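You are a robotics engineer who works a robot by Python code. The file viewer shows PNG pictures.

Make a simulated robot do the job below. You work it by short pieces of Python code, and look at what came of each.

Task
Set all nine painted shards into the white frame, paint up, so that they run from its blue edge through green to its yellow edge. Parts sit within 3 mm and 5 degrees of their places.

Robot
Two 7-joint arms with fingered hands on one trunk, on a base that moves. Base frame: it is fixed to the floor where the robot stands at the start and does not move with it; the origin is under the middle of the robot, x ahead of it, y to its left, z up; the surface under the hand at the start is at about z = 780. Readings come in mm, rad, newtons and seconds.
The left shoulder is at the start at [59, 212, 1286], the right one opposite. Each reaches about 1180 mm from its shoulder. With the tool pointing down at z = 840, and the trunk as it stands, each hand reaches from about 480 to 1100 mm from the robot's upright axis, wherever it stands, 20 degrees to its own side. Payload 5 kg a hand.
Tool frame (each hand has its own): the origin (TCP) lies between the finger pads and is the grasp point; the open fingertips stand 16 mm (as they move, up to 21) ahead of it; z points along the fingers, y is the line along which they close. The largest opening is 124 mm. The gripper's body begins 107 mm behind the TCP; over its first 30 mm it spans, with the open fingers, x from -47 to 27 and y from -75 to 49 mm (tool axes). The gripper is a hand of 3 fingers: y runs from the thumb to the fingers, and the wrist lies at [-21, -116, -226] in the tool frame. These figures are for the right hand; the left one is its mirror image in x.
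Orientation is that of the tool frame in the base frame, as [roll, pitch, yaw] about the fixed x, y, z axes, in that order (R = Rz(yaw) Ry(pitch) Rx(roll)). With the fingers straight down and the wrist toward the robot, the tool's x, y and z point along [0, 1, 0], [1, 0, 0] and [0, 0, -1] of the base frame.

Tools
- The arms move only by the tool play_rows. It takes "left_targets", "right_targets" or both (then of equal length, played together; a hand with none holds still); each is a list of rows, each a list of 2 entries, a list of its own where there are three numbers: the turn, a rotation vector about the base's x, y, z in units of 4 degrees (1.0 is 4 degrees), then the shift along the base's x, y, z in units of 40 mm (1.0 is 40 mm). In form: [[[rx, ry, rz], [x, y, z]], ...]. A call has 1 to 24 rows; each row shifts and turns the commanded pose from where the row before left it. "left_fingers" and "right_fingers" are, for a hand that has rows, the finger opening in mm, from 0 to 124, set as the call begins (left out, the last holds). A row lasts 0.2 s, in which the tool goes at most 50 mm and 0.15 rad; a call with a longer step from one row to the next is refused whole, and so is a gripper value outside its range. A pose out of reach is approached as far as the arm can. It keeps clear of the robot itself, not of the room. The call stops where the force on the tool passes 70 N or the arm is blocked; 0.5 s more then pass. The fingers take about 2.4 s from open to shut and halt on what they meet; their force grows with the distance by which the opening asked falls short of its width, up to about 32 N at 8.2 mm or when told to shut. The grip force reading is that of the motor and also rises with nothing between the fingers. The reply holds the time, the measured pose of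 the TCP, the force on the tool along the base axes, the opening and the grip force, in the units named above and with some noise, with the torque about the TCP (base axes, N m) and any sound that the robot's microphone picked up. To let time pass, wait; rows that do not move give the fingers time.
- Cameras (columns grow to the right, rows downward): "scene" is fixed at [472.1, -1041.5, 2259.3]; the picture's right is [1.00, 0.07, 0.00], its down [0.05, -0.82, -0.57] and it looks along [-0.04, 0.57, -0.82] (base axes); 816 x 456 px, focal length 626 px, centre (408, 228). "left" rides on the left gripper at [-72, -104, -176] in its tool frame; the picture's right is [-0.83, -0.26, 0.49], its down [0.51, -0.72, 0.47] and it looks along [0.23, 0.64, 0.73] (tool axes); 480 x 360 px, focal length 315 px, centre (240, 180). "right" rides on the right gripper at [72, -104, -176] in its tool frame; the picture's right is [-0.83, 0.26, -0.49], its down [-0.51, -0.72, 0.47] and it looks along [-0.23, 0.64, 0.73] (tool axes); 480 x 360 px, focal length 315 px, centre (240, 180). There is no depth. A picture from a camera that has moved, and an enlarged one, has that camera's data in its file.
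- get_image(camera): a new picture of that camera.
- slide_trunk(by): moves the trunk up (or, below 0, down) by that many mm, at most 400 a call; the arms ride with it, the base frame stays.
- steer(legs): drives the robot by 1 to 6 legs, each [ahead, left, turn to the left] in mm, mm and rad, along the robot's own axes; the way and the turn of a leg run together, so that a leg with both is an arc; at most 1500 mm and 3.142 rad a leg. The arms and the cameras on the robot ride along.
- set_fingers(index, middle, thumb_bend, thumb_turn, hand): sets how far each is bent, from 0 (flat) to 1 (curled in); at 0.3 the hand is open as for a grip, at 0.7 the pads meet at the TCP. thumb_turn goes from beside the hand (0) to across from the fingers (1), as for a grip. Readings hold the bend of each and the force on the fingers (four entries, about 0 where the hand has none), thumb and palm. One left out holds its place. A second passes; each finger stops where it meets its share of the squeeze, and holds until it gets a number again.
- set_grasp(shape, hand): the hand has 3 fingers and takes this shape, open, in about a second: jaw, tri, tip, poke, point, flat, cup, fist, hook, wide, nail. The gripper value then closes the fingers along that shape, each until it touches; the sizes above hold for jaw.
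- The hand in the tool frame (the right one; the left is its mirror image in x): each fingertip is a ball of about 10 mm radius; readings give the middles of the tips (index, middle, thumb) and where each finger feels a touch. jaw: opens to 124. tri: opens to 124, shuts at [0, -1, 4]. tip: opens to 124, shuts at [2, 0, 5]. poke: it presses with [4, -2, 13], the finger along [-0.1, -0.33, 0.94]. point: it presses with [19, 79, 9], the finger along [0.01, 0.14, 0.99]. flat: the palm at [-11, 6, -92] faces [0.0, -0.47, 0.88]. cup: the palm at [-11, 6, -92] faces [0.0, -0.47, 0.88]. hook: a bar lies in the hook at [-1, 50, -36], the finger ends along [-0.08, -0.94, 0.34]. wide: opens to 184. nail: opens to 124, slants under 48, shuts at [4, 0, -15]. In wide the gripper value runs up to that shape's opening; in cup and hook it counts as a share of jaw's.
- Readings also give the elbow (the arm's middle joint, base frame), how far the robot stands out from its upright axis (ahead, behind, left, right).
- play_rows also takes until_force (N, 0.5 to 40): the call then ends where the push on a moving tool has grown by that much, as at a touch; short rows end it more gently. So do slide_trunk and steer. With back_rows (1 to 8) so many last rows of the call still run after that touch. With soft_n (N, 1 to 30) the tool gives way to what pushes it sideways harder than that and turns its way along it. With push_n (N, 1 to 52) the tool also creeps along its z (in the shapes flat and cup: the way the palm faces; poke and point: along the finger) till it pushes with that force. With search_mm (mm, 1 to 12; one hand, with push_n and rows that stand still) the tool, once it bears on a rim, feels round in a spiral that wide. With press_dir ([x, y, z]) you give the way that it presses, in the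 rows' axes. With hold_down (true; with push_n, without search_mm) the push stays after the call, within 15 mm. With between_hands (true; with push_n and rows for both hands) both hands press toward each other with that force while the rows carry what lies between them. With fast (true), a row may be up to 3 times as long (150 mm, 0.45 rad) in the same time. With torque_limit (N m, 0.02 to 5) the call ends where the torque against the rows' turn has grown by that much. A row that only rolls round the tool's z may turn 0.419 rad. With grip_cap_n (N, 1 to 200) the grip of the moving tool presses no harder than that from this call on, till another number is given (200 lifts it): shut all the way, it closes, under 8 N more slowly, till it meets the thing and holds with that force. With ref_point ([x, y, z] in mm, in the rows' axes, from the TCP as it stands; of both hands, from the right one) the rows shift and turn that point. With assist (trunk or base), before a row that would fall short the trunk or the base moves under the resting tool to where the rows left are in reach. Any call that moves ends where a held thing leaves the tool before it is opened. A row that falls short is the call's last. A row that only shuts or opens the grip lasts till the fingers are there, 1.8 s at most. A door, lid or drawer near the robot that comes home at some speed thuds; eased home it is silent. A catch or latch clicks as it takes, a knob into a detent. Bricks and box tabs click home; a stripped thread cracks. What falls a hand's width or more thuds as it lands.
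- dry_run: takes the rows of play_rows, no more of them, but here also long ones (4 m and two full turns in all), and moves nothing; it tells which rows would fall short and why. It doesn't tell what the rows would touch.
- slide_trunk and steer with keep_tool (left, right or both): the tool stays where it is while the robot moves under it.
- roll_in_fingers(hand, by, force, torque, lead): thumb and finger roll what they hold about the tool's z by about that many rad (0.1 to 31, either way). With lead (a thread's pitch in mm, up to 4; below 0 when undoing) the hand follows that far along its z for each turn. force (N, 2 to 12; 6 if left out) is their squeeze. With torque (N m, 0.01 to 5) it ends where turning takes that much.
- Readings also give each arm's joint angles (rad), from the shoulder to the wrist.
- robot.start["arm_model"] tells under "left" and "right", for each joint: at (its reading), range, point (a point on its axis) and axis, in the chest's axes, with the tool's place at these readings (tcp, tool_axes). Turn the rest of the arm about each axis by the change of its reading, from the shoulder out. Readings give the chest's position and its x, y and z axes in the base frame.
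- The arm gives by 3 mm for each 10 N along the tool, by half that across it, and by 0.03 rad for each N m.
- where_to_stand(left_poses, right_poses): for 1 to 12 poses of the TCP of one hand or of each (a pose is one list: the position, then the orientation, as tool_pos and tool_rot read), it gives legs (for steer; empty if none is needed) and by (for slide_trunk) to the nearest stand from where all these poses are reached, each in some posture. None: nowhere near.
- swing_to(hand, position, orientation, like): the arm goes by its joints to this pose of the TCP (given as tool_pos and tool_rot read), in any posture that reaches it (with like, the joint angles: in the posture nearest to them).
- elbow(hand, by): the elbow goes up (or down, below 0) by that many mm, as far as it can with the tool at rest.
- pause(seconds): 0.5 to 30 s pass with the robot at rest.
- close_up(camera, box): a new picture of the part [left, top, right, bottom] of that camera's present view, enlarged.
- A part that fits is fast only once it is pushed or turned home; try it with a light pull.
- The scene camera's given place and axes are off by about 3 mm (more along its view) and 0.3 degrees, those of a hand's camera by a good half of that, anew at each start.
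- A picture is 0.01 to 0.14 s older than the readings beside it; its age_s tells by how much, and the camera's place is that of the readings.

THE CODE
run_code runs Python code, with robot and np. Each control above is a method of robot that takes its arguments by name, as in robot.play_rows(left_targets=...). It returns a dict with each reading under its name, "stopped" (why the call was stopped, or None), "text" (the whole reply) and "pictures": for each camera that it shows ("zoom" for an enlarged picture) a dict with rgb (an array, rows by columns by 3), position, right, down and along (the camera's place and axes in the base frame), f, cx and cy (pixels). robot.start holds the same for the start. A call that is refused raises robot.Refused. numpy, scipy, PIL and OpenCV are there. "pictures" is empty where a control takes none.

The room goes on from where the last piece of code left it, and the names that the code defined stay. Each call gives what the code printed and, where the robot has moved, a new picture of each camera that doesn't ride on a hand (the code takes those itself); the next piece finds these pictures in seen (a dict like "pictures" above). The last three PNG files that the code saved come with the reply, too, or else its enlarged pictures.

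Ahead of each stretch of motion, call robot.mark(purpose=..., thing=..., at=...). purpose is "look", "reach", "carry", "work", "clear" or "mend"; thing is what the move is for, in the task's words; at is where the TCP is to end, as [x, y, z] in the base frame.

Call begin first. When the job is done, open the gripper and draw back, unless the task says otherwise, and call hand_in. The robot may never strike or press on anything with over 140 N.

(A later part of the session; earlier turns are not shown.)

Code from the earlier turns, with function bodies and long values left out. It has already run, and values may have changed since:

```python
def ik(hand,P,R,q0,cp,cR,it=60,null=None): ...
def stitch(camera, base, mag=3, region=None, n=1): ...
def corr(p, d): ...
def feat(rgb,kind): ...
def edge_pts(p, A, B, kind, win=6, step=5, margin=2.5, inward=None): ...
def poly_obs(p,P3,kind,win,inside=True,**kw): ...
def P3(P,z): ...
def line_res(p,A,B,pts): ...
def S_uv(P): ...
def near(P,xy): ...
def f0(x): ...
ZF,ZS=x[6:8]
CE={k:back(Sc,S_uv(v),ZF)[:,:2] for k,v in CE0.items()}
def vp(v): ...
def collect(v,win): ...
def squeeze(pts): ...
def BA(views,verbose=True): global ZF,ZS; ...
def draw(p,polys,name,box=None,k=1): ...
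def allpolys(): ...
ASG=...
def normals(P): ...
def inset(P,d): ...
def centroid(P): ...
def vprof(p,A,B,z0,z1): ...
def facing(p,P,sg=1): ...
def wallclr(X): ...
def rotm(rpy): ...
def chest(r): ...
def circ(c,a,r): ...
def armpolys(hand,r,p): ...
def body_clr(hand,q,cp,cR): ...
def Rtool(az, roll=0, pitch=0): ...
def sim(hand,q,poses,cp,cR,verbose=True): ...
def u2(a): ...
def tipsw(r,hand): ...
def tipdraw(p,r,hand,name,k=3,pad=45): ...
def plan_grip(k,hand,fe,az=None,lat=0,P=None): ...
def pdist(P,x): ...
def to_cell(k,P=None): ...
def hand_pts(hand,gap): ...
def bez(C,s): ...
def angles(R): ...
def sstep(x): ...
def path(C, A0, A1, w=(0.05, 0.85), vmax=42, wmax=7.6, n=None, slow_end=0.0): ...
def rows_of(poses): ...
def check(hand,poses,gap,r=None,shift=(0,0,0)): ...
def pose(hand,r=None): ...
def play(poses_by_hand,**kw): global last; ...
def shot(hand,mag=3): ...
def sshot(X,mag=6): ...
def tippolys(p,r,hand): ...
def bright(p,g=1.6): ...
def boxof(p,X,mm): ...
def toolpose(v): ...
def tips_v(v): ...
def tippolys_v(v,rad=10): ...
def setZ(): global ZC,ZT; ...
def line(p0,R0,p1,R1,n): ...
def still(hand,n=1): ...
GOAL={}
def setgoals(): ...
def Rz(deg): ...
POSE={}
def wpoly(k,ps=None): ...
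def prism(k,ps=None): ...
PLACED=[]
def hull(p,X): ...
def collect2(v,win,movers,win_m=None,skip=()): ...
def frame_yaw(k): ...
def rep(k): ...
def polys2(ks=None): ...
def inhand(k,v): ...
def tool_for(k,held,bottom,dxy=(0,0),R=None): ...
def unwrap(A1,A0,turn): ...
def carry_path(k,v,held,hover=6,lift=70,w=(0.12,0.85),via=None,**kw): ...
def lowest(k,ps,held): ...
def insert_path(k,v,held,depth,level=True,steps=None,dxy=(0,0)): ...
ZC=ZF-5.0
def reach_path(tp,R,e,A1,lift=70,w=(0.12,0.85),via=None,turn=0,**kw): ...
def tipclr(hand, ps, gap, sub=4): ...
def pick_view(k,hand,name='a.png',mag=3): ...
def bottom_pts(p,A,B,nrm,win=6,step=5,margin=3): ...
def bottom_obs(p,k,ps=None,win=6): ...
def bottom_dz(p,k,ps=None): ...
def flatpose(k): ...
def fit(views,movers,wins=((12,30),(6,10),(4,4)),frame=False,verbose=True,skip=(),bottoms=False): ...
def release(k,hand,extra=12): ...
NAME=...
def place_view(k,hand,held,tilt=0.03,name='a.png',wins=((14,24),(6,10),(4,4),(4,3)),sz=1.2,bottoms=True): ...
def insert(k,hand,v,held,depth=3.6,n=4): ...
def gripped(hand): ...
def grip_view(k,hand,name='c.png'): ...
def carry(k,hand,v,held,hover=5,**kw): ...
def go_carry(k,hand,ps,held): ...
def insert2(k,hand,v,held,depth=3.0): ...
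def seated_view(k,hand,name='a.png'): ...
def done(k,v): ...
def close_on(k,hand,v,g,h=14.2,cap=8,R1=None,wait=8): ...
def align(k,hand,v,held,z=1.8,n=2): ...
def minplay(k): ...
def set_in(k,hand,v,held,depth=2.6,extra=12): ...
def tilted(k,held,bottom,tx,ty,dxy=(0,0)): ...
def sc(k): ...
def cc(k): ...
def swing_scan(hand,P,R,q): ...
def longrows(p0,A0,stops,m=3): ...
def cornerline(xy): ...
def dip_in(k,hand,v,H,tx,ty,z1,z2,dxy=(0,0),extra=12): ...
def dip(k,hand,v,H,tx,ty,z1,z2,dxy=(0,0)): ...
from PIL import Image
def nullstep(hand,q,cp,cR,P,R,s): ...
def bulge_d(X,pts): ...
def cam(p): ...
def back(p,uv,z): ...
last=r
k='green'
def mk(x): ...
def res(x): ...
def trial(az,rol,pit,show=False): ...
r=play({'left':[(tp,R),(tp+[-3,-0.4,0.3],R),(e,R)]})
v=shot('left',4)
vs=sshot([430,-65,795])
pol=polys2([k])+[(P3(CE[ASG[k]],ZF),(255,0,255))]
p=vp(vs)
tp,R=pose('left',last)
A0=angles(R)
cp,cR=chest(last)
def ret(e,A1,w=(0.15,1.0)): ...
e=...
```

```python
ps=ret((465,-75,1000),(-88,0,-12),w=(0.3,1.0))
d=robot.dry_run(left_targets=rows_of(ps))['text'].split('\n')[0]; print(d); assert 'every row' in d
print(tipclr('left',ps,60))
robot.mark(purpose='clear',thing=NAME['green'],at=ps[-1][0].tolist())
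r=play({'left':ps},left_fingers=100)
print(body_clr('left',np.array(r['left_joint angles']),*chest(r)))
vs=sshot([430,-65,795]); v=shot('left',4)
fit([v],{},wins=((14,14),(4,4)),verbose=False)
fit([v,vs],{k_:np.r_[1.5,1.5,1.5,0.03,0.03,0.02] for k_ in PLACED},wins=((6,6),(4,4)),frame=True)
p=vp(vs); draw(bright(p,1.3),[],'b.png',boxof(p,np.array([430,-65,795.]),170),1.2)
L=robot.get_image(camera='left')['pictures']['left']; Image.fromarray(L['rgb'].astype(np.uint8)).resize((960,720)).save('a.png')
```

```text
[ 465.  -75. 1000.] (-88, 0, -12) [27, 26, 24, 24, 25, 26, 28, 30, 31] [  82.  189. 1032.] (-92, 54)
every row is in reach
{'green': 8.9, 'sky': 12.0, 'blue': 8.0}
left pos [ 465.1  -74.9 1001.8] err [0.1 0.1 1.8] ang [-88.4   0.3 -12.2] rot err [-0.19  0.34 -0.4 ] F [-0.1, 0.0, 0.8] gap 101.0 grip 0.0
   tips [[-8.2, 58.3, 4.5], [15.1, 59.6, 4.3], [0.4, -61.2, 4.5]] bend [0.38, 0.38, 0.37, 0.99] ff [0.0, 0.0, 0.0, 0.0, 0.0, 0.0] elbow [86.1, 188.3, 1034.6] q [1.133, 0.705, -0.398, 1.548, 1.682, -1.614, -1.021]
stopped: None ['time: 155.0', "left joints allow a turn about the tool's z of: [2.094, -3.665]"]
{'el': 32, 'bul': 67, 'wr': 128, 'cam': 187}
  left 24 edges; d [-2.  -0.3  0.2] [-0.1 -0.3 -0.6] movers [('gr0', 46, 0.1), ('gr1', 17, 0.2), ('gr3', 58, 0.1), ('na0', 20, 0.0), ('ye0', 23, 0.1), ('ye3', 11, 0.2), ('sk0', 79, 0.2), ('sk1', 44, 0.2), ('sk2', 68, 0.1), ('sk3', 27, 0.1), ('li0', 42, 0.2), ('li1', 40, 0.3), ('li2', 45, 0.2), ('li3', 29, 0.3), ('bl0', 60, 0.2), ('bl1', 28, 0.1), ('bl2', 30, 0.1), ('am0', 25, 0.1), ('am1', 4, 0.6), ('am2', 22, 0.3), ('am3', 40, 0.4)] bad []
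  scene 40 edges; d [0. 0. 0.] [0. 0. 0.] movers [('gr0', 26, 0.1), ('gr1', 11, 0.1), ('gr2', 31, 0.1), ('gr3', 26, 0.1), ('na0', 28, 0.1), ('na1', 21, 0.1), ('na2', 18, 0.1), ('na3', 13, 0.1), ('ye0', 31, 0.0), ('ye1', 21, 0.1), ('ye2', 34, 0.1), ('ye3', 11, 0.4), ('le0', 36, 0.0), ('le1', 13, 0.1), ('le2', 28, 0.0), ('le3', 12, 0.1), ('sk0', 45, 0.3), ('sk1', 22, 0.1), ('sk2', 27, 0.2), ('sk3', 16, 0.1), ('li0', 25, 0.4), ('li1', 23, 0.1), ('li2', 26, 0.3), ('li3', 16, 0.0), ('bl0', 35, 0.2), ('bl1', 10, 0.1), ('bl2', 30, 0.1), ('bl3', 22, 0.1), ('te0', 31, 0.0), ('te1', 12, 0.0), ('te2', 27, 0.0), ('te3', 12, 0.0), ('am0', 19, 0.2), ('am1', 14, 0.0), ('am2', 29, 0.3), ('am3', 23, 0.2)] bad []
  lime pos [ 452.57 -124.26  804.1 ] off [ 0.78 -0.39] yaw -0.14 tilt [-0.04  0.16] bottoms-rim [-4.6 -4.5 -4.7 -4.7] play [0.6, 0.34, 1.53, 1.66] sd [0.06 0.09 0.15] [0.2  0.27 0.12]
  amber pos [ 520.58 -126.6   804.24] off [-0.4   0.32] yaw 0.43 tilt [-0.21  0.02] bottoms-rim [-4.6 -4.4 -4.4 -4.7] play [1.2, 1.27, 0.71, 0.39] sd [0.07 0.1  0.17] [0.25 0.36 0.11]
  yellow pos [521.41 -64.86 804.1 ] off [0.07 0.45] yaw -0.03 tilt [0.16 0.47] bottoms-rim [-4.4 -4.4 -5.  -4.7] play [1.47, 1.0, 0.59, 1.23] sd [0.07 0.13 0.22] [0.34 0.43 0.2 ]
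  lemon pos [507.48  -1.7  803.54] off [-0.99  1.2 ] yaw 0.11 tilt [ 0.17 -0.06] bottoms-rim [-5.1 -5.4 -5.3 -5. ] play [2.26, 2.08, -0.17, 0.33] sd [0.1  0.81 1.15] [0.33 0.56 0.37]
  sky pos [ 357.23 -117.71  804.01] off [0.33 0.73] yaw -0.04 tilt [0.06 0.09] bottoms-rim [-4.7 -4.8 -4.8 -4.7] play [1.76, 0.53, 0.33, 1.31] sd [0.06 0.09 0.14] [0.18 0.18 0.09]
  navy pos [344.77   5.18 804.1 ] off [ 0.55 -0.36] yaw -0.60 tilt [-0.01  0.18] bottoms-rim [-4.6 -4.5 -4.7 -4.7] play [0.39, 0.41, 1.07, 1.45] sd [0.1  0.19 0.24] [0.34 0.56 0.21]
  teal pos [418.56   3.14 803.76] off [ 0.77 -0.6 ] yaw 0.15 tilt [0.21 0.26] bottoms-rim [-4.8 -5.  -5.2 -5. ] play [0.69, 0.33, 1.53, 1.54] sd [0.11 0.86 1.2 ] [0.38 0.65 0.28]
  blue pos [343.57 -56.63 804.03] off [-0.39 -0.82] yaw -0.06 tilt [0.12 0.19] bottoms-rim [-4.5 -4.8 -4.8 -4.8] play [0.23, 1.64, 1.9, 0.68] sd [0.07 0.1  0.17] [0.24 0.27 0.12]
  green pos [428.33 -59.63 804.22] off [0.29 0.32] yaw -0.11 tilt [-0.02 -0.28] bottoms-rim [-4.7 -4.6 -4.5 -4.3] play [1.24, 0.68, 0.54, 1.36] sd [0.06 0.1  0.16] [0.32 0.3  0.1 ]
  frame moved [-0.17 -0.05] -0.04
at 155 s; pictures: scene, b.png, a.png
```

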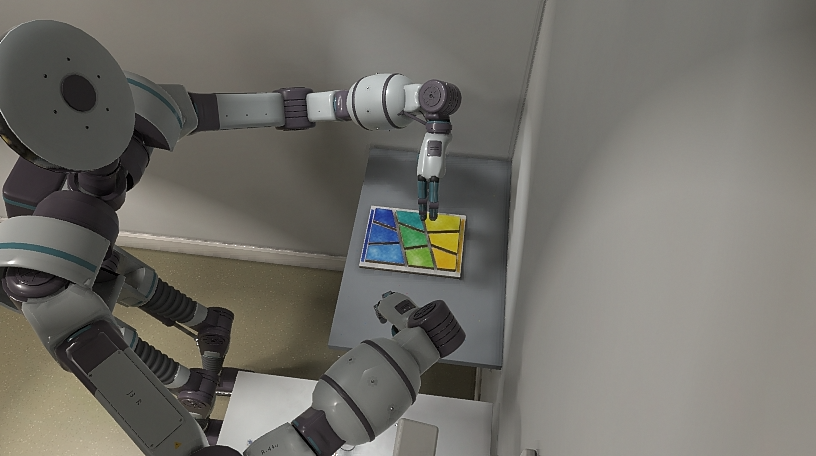

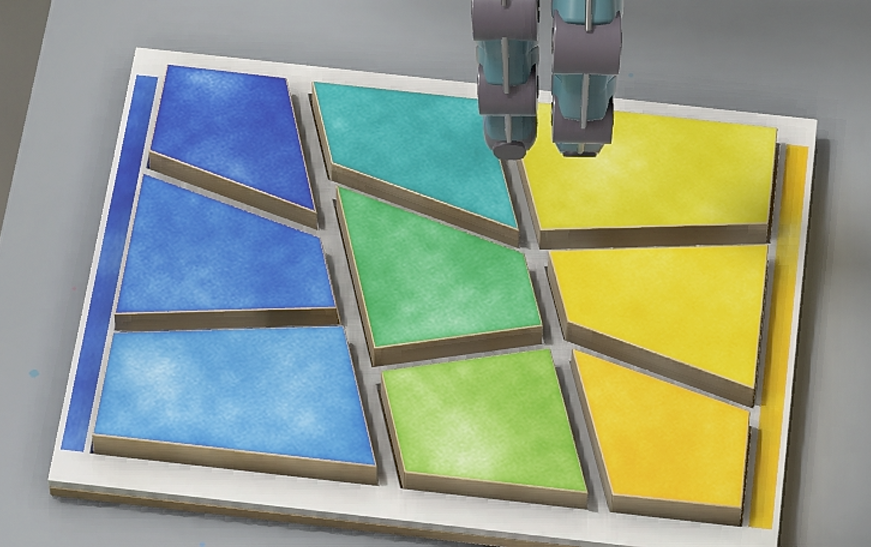

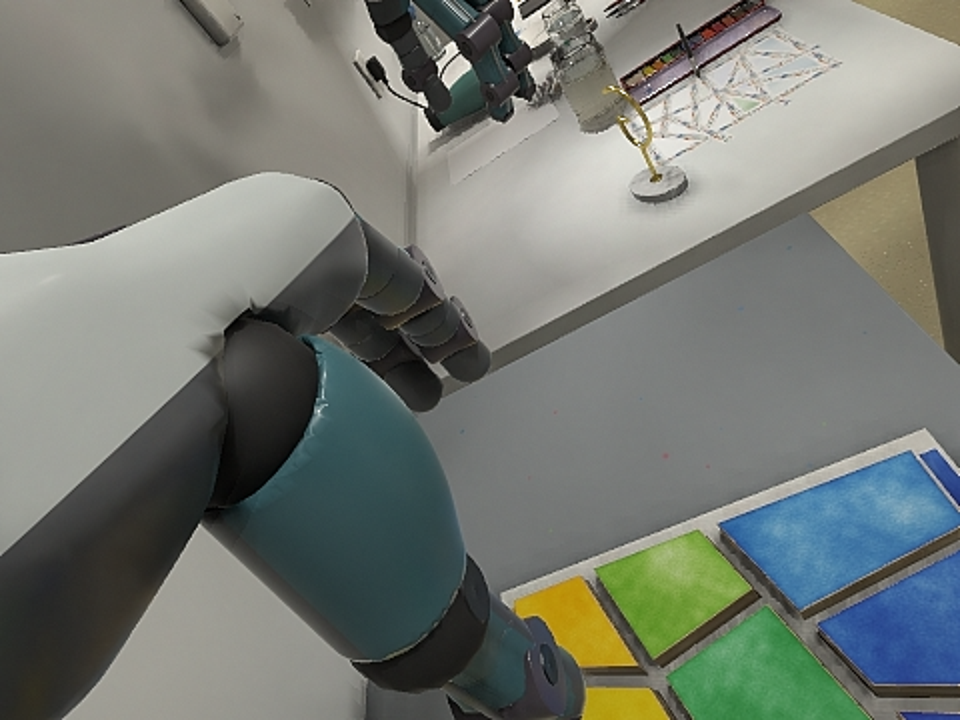

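Request:
hand_in()

```text
Handed in.
```

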